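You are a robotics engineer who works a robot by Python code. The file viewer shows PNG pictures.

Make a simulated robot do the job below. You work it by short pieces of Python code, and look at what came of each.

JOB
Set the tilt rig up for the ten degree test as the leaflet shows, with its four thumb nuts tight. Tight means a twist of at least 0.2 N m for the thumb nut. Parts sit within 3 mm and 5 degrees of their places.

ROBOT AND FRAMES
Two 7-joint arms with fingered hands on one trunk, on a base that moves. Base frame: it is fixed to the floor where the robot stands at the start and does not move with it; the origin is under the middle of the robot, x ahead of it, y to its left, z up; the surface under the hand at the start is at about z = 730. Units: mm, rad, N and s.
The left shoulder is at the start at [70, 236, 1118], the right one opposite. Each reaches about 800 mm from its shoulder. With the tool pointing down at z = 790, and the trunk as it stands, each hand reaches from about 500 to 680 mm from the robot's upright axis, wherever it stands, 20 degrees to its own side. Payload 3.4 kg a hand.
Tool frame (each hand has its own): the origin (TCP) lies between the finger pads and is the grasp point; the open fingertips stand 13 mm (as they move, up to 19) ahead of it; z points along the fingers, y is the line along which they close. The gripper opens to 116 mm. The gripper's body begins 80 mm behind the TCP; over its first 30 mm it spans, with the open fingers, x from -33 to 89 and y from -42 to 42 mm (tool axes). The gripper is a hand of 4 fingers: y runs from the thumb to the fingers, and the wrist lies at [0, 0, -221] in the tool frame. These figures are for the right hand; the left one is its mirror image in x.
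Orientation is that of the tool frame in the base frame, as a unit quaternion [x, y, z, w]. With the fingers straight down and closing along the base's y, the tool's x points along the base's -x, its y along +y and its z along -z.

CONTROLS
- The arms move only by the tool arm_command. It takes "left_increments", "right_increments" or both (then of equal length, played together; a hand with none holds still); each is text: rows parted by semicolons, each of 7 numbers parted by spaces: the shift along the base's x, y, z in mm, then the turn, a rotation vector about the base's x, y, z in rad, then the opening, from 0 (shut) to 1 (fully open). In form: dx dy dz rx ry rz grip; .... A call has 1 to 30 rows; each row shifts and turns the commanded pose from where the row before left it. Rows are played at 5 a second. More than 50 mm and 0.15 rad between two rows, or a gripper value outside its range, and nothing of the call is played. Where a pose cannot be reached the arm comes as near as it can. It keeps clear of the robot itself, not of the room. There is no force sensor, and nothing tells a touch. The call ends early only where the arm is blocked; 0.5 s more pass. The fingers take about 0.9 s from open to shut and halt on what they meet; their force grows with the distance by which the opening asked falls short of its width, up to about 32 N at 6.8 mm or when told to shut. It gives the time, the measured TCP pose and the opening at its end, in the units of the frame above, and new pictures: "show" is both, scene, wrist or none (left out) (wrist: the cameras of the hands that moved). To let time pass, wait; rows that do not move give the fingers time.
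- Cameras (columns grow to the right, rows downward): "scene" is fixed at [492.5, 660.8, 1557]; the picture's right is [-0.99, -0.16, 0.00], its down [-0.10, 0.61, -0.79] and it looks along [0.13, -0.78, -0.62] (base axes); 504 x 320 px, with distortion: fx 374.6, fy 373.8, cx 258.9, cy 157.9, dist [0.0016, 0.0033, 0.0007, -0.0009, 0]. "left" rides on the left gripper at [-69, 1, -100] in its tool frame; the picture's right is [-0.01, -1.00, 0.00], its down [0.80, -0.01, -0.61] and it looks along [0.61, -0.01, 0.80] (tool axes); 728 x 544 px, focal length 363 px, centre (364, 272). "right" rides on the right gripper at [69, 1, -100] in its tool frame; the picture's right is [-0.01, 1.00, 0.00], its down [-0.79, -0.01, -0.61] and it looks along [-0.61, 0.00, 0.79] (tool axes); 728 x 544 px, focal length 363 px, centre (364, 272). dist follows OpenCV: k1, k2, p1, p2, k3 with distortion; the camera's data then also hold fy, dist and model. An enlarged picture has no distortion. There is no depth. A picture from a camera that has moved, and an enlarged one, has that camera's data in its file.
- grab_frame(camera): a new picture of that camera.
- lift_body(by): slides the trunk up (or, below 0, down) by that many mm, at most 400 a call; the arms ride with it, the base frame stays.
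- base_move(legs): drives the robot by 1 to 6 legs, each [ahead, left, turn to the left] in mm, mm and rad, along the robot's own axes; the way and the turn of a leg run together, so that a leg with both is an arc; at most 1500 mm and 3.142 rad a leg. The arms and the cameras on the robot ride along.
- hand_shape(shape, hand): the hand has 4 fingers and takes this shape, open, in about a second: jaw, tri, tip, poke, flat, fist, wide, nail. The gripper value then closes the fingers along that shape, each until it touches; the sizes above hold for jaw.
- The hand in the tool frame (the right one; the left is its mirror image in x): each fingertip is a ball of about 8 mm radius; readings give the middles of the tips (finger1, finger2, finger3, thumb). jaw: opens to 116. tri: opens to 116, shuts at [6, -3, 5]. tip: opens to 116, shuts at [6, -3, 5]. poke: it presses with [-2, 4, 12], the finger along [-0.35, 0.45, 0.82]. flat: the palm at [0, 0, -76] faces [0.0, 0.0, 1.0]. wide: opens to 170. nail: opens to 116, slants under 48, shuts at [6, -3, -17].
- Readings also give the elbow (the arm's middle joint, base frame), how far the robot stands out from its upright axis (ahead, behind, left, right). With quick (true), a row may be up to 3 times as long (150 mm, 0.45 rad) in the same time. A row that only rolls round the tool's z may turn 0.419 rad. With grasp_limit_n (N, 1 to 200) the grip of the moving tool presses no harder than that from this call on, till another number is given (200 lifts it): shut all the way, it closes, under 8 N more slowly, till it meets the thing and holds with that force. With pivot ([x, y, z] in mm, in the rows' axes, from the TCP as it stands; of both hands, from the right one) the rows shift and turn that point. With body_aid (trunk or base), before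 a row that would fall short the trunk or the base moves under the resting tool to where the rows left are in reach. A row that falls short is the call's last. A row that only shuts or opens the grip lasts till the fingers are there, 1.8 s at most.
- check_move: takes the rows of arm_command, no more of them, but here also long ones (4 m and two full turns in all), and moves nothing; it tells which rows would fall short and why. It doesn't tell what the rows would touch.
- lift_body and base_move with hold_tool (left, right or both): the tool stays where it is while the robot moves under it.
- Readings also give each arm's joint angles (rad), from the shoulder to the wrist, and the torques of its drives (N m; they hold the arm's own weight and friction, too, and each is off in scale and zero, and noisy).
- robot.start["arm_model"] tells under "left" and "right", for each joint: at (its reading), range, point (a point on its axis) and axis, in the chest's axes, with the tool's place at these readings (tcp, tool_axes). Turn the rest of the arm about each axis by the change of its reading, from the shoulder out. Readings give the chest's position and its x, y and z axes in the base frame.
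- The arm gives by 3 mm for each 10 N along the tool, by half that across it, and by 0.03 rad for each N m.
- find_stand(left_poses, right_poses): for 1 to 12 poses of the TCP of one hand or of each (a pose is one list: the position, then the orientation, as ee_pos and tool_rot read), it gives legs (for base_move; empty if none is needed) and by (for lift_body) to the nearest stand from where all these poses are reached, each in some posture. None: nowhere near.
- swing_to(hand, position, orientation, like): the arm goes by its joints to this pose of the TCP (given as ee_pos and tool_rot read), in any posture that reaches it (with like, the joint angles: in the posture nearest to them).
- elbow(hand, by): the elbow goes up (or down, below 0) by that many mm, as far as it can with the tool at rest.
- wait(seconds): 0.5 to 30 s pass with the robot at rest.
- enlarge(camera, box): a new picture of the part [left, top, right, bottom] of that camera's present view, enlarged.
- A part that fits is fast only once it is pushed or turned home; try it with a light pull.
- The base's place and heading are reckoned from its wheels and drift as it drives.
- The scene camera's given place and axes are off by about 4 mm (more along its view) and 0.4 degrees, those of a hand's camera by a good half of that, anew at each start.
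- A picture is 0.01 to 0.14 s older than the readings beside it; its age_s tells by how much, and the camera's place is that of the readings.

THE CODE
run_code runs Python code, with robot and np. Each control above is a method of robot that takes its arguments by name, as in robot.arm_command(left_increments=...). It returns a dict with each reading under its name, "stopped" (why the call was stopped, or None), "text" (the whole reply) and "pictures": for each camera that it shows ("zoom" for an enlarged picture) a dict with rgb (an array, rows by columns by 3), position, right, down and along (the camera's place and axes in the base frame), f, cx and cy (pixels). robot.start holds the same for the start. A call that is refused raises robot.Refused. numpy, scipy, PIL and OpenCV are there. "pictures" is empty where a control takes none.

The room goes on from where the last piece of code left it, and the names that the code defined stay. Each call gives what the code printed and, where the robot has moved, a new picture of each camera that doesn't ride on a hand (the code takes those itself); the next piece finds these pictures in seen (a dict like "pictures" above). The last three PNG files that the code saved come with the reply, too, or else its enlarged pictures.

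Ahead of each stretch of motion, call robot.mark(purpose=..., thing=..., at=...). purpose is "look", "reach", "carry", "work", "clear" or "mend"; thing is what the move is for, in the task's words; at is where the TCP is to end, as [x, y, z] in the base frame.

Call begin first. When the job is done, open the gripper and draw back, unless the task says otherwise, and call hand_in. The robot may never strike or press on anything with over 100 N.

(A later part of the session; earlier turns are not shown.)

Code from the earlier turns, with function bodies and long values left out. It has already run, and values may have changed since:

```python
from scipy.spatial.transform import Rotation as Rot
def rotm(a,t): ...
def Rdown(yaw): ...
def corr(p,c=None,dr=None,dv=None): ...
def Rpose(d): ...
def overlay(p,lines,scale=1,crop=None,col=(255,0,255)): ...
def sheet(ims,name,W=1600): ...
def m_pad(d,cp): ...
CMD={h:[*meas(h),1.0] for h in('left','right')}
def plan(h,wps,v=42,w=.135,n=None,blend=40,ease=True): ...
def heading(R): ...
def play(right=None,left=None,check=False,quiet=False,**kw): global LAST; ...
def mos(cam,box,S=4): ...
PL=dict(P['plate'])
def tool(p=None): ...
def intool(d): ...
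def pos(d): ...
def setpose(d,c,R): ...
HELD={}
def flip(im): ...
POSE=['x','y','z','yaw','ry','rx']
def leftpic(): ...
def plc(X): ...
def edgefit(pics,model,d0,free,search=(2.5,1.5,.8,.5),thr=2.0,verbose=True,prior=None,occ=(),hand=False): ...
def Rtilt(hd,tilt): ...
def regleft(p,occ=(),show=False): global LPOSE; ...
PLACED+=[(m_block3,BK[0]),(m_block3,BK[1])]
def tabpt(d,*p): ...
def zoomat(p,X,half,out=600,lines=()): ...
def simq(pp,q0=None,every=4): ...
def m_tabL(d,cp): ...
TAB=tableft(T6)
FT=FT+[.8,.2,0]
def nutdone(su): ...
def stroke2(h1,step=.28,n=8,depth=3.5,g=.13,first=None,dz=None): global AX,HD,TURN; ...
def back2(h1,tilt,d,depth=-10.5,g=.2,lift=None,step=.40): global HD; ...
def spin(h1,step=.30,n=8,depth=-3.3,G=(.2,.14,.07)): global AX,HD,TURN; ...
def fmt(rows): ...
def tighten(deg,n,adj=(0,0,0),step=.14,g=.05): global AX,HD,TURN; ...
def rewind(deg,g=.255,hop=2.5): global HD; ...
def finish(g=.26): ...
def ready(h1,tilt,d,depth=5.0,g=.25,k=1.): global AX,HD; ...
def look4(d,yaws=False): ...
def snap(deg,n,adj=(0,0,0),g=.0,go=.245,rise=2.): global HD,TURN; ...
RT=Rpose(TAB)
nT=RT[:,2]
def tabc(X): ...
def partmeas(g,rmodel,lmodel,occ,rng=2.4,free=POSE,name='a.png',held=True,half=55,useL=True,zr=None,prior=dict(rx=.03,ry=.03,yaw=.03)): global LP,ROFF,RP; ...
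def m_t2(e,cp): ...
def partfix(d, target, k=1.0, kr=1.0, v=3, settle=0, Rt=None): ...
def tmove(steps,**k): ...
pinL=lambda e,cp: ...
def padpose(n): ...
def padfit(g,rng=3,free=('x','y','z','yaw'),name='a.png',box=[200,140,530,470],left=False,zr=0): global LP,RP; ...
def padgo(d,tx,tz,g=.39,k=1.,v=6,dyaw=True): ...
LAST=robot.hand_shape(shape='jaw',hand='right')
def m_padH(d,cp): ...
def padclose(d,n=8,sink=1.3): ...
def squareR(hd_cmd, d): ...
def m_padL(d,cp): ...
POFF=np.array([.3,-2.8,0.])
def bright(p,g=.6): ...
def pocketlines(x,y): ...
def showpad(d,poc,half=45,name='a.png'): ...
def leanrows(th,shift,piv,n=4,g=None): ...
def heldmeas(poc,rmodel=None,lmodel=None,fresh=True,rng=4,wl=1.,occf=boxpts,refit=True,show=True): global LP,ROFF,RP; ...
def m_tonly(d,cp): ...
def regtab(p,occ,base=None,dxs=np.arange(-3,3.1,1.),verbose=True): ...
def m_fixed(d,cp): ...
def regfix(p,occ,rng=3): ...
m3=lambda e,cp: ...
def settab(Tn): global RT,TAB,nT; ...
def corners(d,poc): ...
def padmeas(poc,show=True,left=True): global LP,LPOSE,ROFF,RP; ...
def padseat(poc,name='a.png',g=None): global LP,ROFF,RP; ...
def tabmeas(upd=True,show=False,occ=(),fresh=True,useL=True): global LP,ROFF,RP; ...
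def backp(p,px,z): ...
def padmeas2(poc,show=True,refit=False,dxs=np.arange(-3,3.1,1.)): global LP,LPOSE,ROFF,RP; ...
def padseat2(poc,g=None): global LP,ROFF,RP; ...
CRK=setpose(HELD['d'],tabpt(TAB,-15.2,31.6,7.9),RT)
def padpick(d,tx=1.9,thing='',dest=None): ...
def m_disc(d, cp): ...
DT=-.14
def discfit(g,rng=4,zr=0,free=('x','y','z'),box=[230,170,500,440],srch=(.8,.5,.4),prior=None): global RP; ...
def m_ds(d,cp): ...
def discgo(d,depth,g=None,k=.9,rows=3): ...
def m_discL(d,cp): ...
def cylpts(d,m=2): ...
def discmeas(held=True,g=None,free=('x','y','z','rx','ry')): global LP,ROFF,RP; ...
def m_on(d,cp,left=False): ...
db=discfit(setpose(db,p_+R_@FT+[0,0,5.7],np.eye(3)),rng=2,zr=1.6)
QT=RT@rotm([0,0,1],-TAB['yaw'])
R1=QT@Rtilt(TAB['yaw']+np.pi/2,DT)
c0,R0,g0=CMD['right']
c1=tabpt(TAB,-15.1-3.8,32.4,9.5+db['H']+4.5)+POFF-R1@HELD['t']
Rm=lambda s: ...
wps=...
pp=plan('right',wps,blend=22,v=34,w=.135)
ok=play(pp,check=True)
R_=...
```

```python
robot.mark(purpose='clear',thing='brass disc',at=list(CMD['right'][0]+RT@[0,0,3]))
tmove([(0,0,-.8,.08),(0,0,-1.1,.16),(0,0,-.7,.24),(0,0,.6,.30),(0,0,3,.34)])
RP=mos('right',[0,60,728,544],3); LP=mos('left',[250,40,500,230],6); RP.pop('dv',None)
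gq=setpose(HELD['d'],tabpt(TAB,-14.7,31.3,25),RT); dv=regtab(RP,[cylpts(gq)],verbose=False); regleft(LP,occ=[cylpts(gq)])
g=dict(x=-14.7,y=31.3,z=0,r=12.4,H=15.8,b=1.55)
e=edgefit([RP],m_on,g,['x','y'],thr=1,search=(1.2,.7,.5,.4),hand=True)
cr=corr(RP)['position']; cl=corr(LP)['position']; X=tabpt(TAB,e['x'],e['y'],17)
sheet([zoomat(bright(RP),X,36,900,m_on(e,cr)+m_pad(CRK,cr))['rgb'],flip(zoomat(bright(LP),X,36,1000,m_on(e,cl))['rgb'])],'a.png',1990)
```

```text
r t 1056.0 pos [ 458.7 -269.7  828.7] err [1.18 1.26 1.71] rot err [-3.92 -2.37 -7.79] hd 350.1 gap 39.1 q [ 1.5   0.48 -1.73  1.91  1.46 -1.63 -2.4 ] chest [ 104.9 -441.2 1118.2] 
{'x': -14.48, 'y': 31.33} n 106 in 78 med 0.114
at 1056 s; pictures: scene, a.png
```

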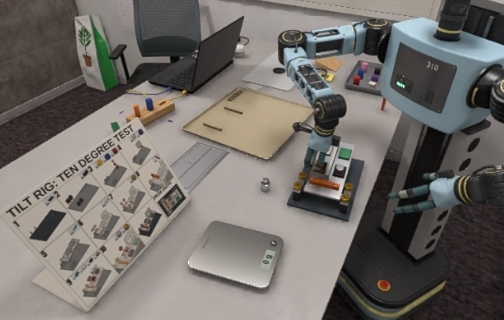

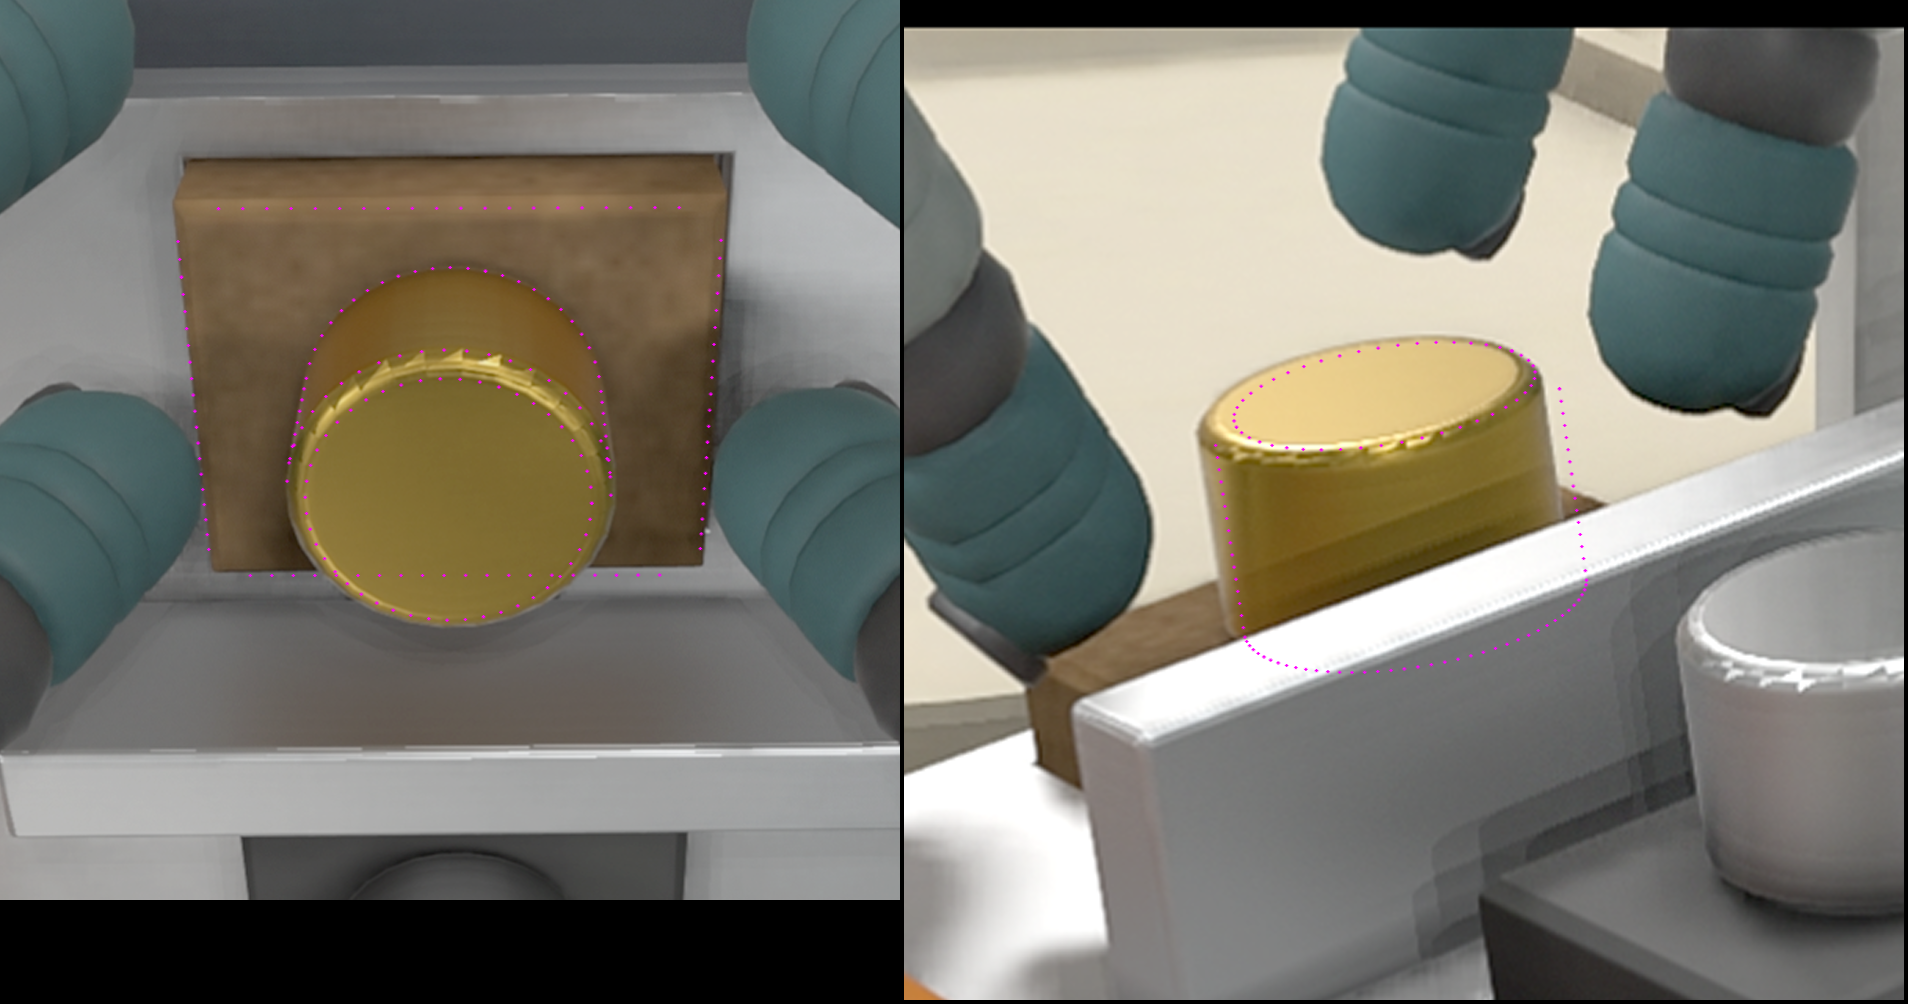

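```python
c0,R0,g0=CMD['right']; c1=pos(PL)+Rpose(PL)@[90,15,225]; R1=Rdown(PL['yaw']+np.pi/2)
Rm=lambda s:Rot.from_rotvec(Rot.from_matrix(R1@R0.T).as_rotvec()*s).as_matrix()@R0
pp=plan('right',[(c0+nT*18,R0,.34),(c0+nT*55,Rm(.2),.5),(c1,R1,1.)],blend=20,v=36); ok=play(pp,check=True)
for p_,R_,g_ in pp: print(plc(p_).round(0),'%.2f'%g_,end=' ')
assert ok
robot.mark(purpose='clear',thing='brass disc',at=list(c1)); play(pp)
RP=mos('right',[100,0,630,380],3.5) if False else mos('right',[100,0,630,380],3); LP=leftpic()
sheet([flip(bright(RP)['rgb'])],'a.png',1990); sheet([flip(bright(LP)['rgb'])],'b.png',1990)
```

```text
6 rows: every row is in reach
right 
[ 74.  49. 100.] 0.35 [ 70.  49. 131.] 0.47 [ 74.  39. 163.] 0.64 [ 82.  27. 194.] 0.82 [ 87.  19. 215.] 0.94 [ 90.  15. 225.] 1.00 r t 1057.8 pos [ 422.7 -275.9  968.6] err [1.23 0.94 1.27] rot err [-0.2  -1.99 -3.83] hd 348.3 gap 114.5 q [ 1.7   0.62 -1.45  2.12  1.76 -1.69 -2.31] chest [ 104.3 -442.6 1118.5]
at 1058 s; pictures: scene, a.png, b.png
```

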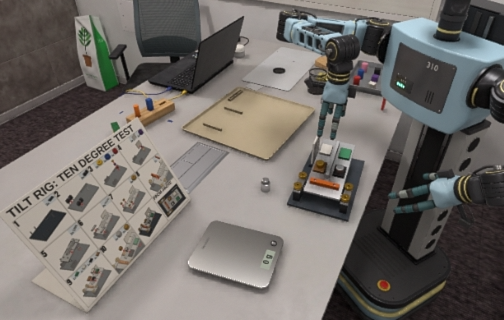

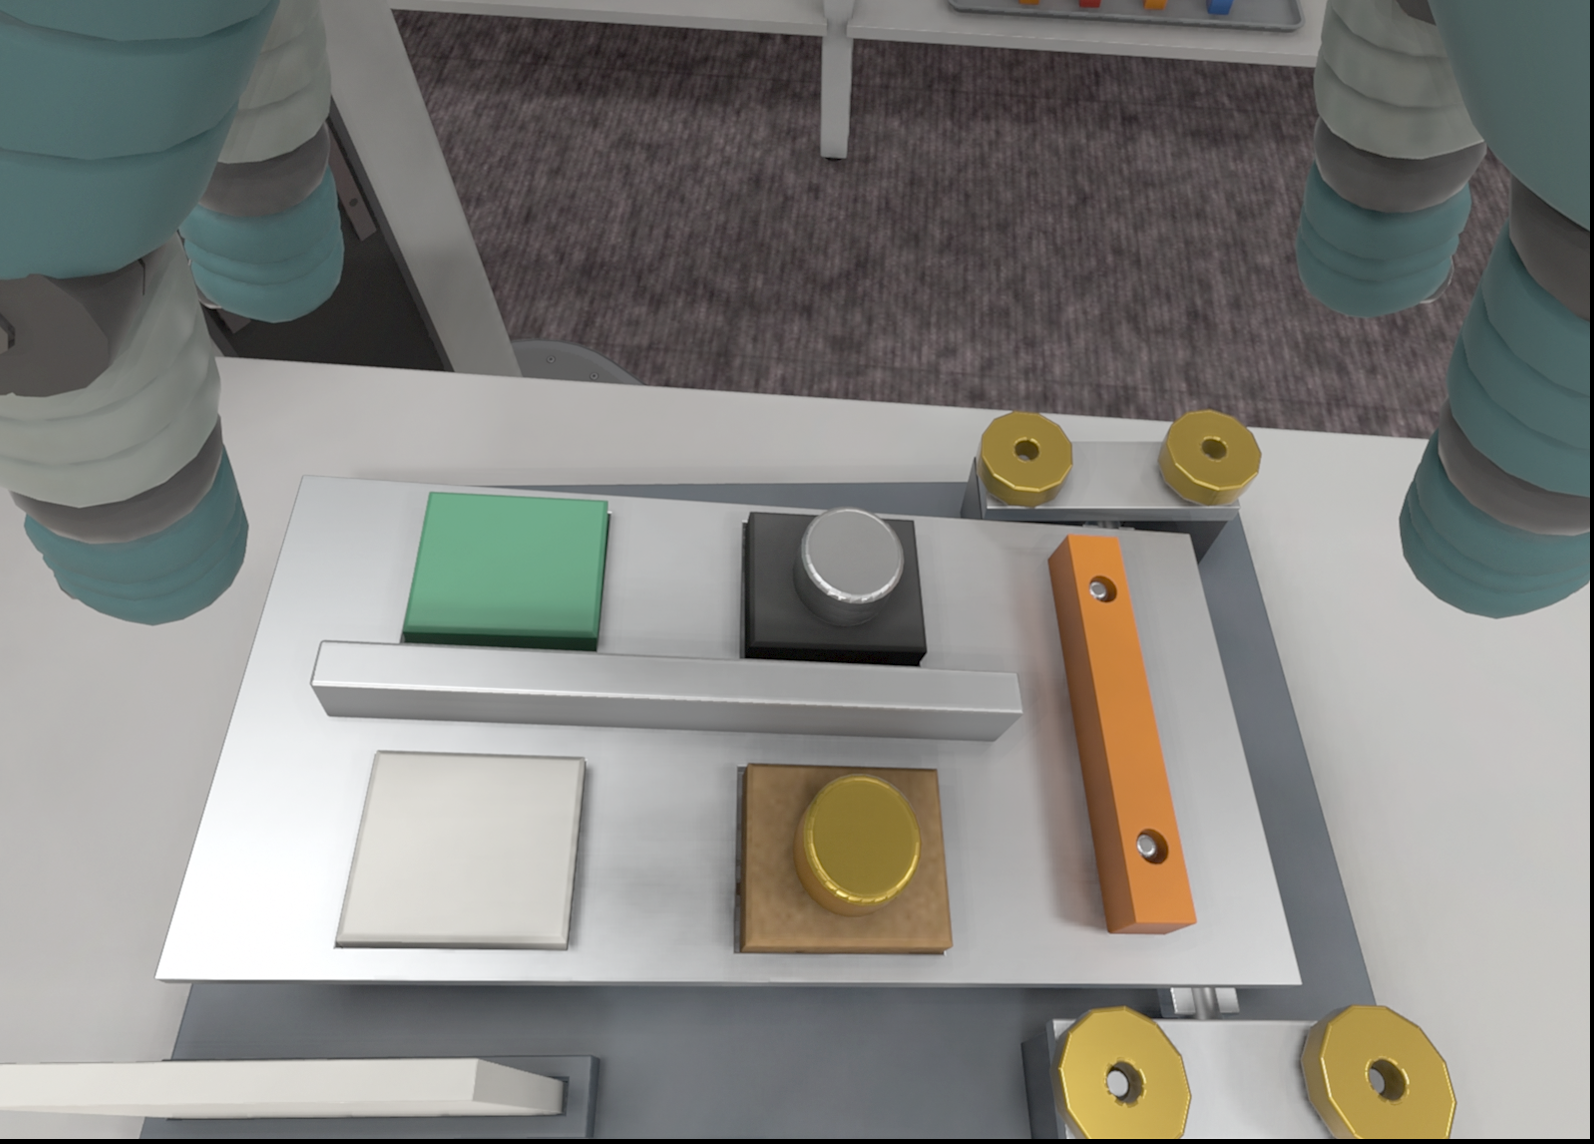

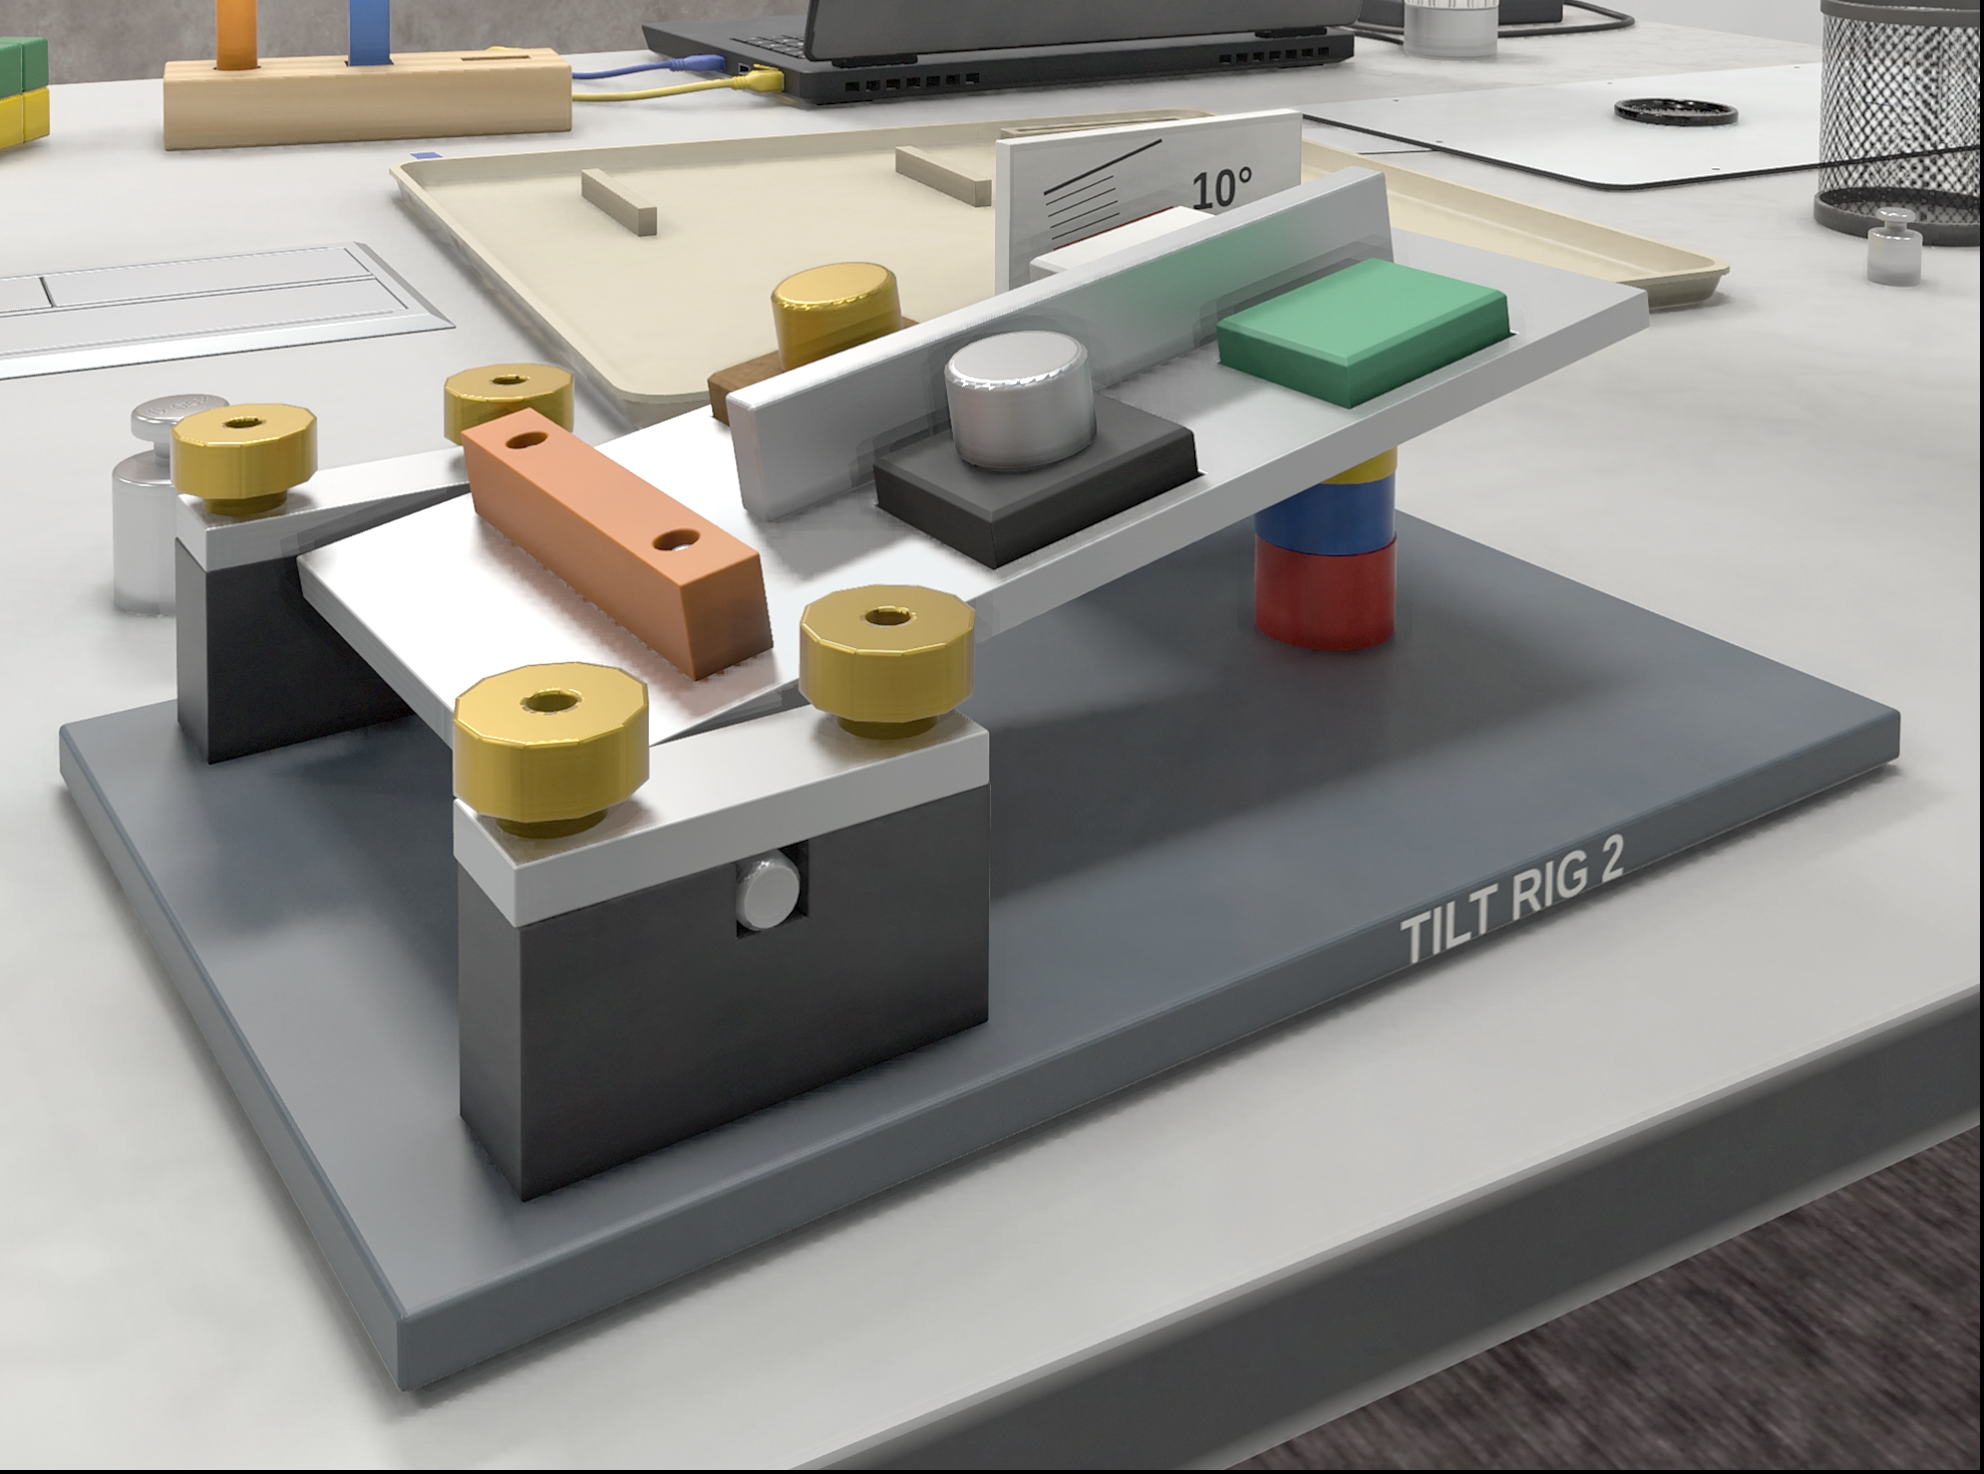

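```python
RP=mos('right',[60,0,670,330],3); LP=leftpic(); ROFF=np.array([-2,1,1.])
occ=[cylpts(setpose(HELD['d'],tabpt(TAB,-15,s*31,25),RT)) for s in(1,-1)]
o=tabmeas(True,occ=occ,fresh=False)
print('tilt deg',np.degrees(np.arccos(nT[2])))
e=edgefit([RP,LP],m_tabL,TAB,POSE,search=(.8,.6,.4),thr=.8,hand=True,occ=occ,prior=dict(x=1,y=1,z=1,yaw=.01,rx=.01,ry=.01)); print('free fit: origin',plc(pos(e)),'tilt',np.degrees(np.arccos(Rpose(e)[2,2])))
for nm,i in (('black',7),('cork',8),('white',9),('green',10)):
    d=edgefit([RP,LP] if nm in('black','green') else [RP],m_pad,PLACED[i][1],['x','y','yaw'],search=(1,.7,.5),thr=1,hand=True,occ=occ,verbose=False); a=Rot.from_matrix(RT.T@Rpose(d)).as_euler('ZYX')[0]
    print(nm,tabc(pos(d)),'yaw deg %.1f'%np.degrees((a+np.pi/4)%(np.pi/2)-np.pi/4))
DD=[]
for nm,s in (('steel',-1),('brass',1)):
    d=edgefit([RP,LP] if s<0 else [RP],m_on,dict(x=-14.7,y=31.*s,z=0,r=12.4,H=15.8,b=1.55),['x','y'],search=(1.2,.8,.5),thr=1,hand=True,verbose=False); DD.append(d); print(nm,round(d['x'],2),round(d['y'],2))
cr=corr(RP)['position']; cl=corr(LP)['position']
sheet([flip(overlay(bright(RP),m_fixed(PL,cr)+m_tonly(PL,cr)+sum([m_on(d,cr) for d in DD],[]),1))],'a.png',1990)
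sheet([flip(overlay(bright(LP),m_fixed(PL,cl)+m_tonly(PL,cl)+sum([m_on(d,cl) for d in DD],[]),1))],'b.png',1990)
print(LAST['left_finger_gap'],LAST['right_finger_gap'])
```

```text
{'x': 424.14, 'y': -185.1, 'z': 740.34, 'yaw': -1.7671, 'ry': 0.0014, 'rx': -0.0053} n 477 in 292 med 0.152
{'x': 424.64, 'y': -185.64, 'z': 742.27, 'yaw': -1.771, 'ry': 0.0013, 'rx': -0.0006} n 521 in 310 med 0.143
1 right origin [96.26 -1.09 58.79] axle v -1.35 high end v -0.78 yaw 2.6
1 left origin [96.4  -1.06 58.79] axle v -1.83 high end v -0.12 yaw 7.9
2 right origin [96.3  -1.15 58.79] axle v -1.54 high end v -0.68 yaw 4.0
tilt deg 9.863977459172608
{'x': 404.45, 'y': -279.85, 'z': 801.04, 'yaw': -1.7697, 'ry': -0.169, 'rx': -0.0025} n 1005 in 593 med 0.154
free fit: origin [96.34 -1.08 58.71] tilt 9.685284759049653
black [-15.33 -31.02   8.06] yaw deg 0.8
cork [-15.51  31.72   7.95] yaw deg 0.0
white [64.31 31.42  7.92] yaw deg -0.1
green [ 64.52 -30.94   7.93] yaw deg 0.7
steel -15.33 -31.27
brass -15.68 31.6
115.8 114.5
at 1058 s; pictures: a.png, b.png
```

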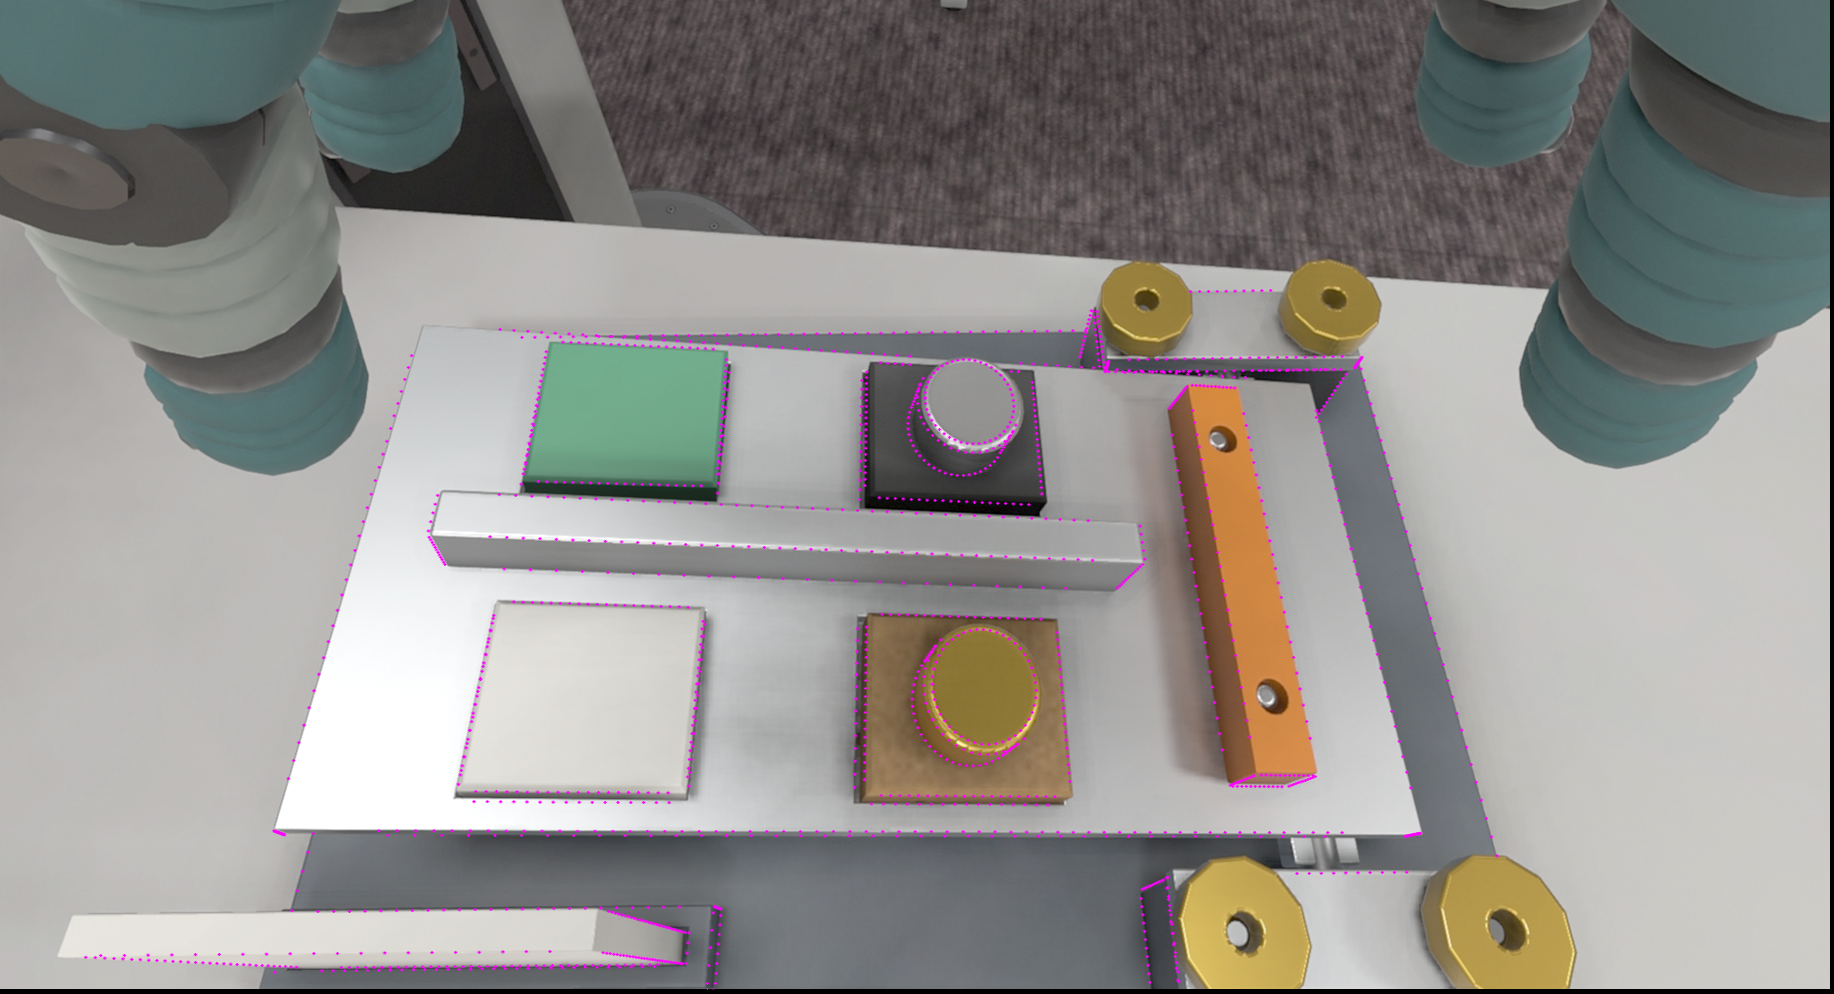

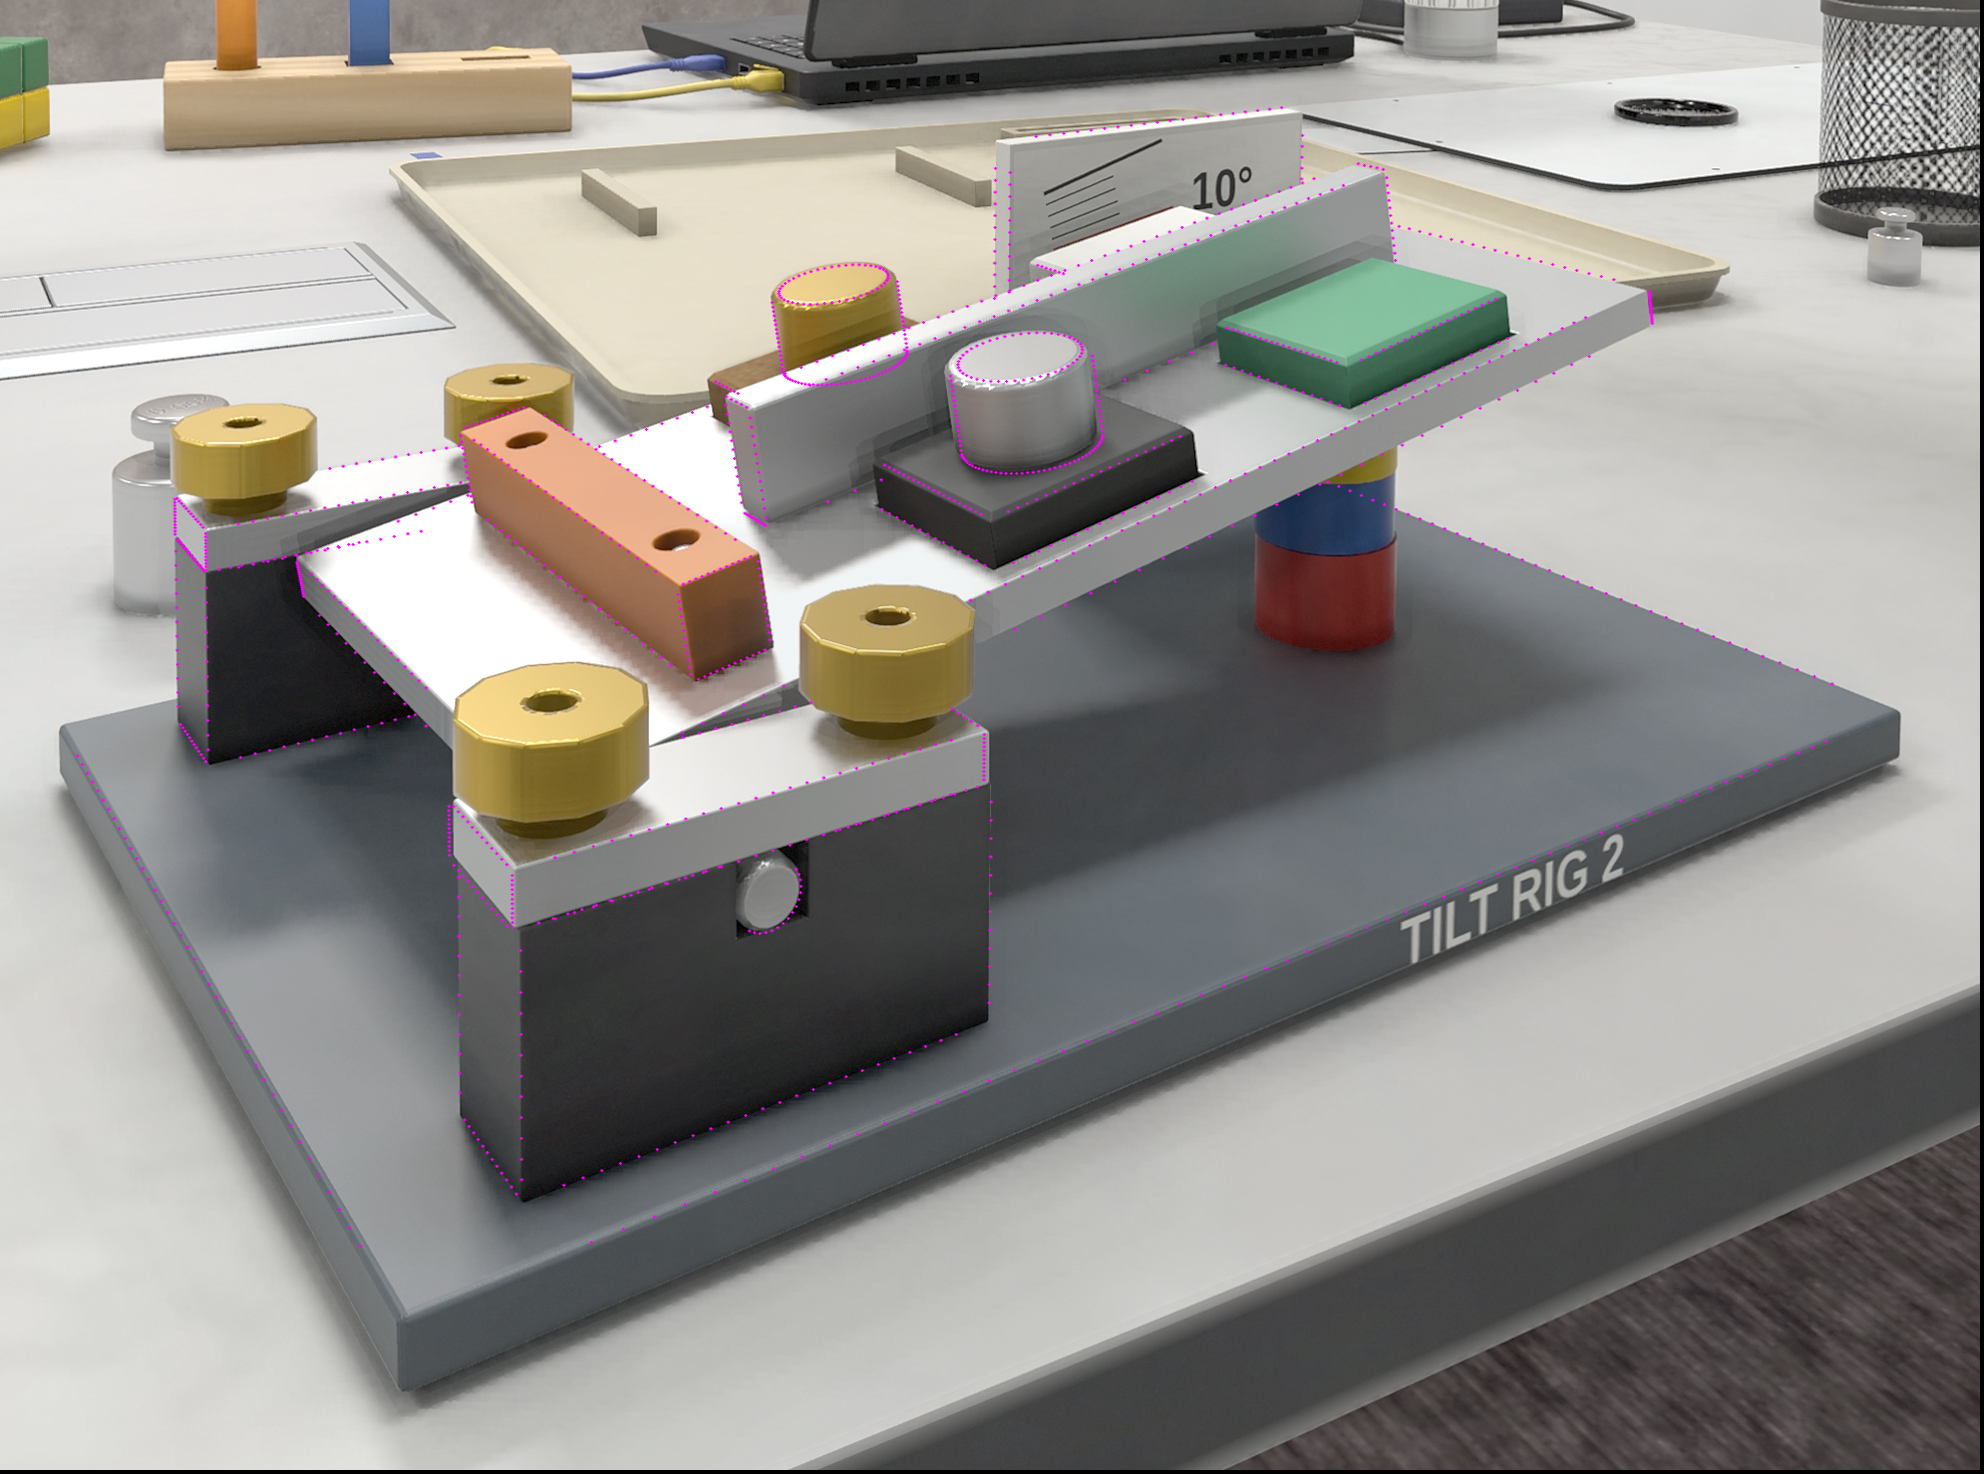

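Request:
hand_in()

```text
Handed in.
```

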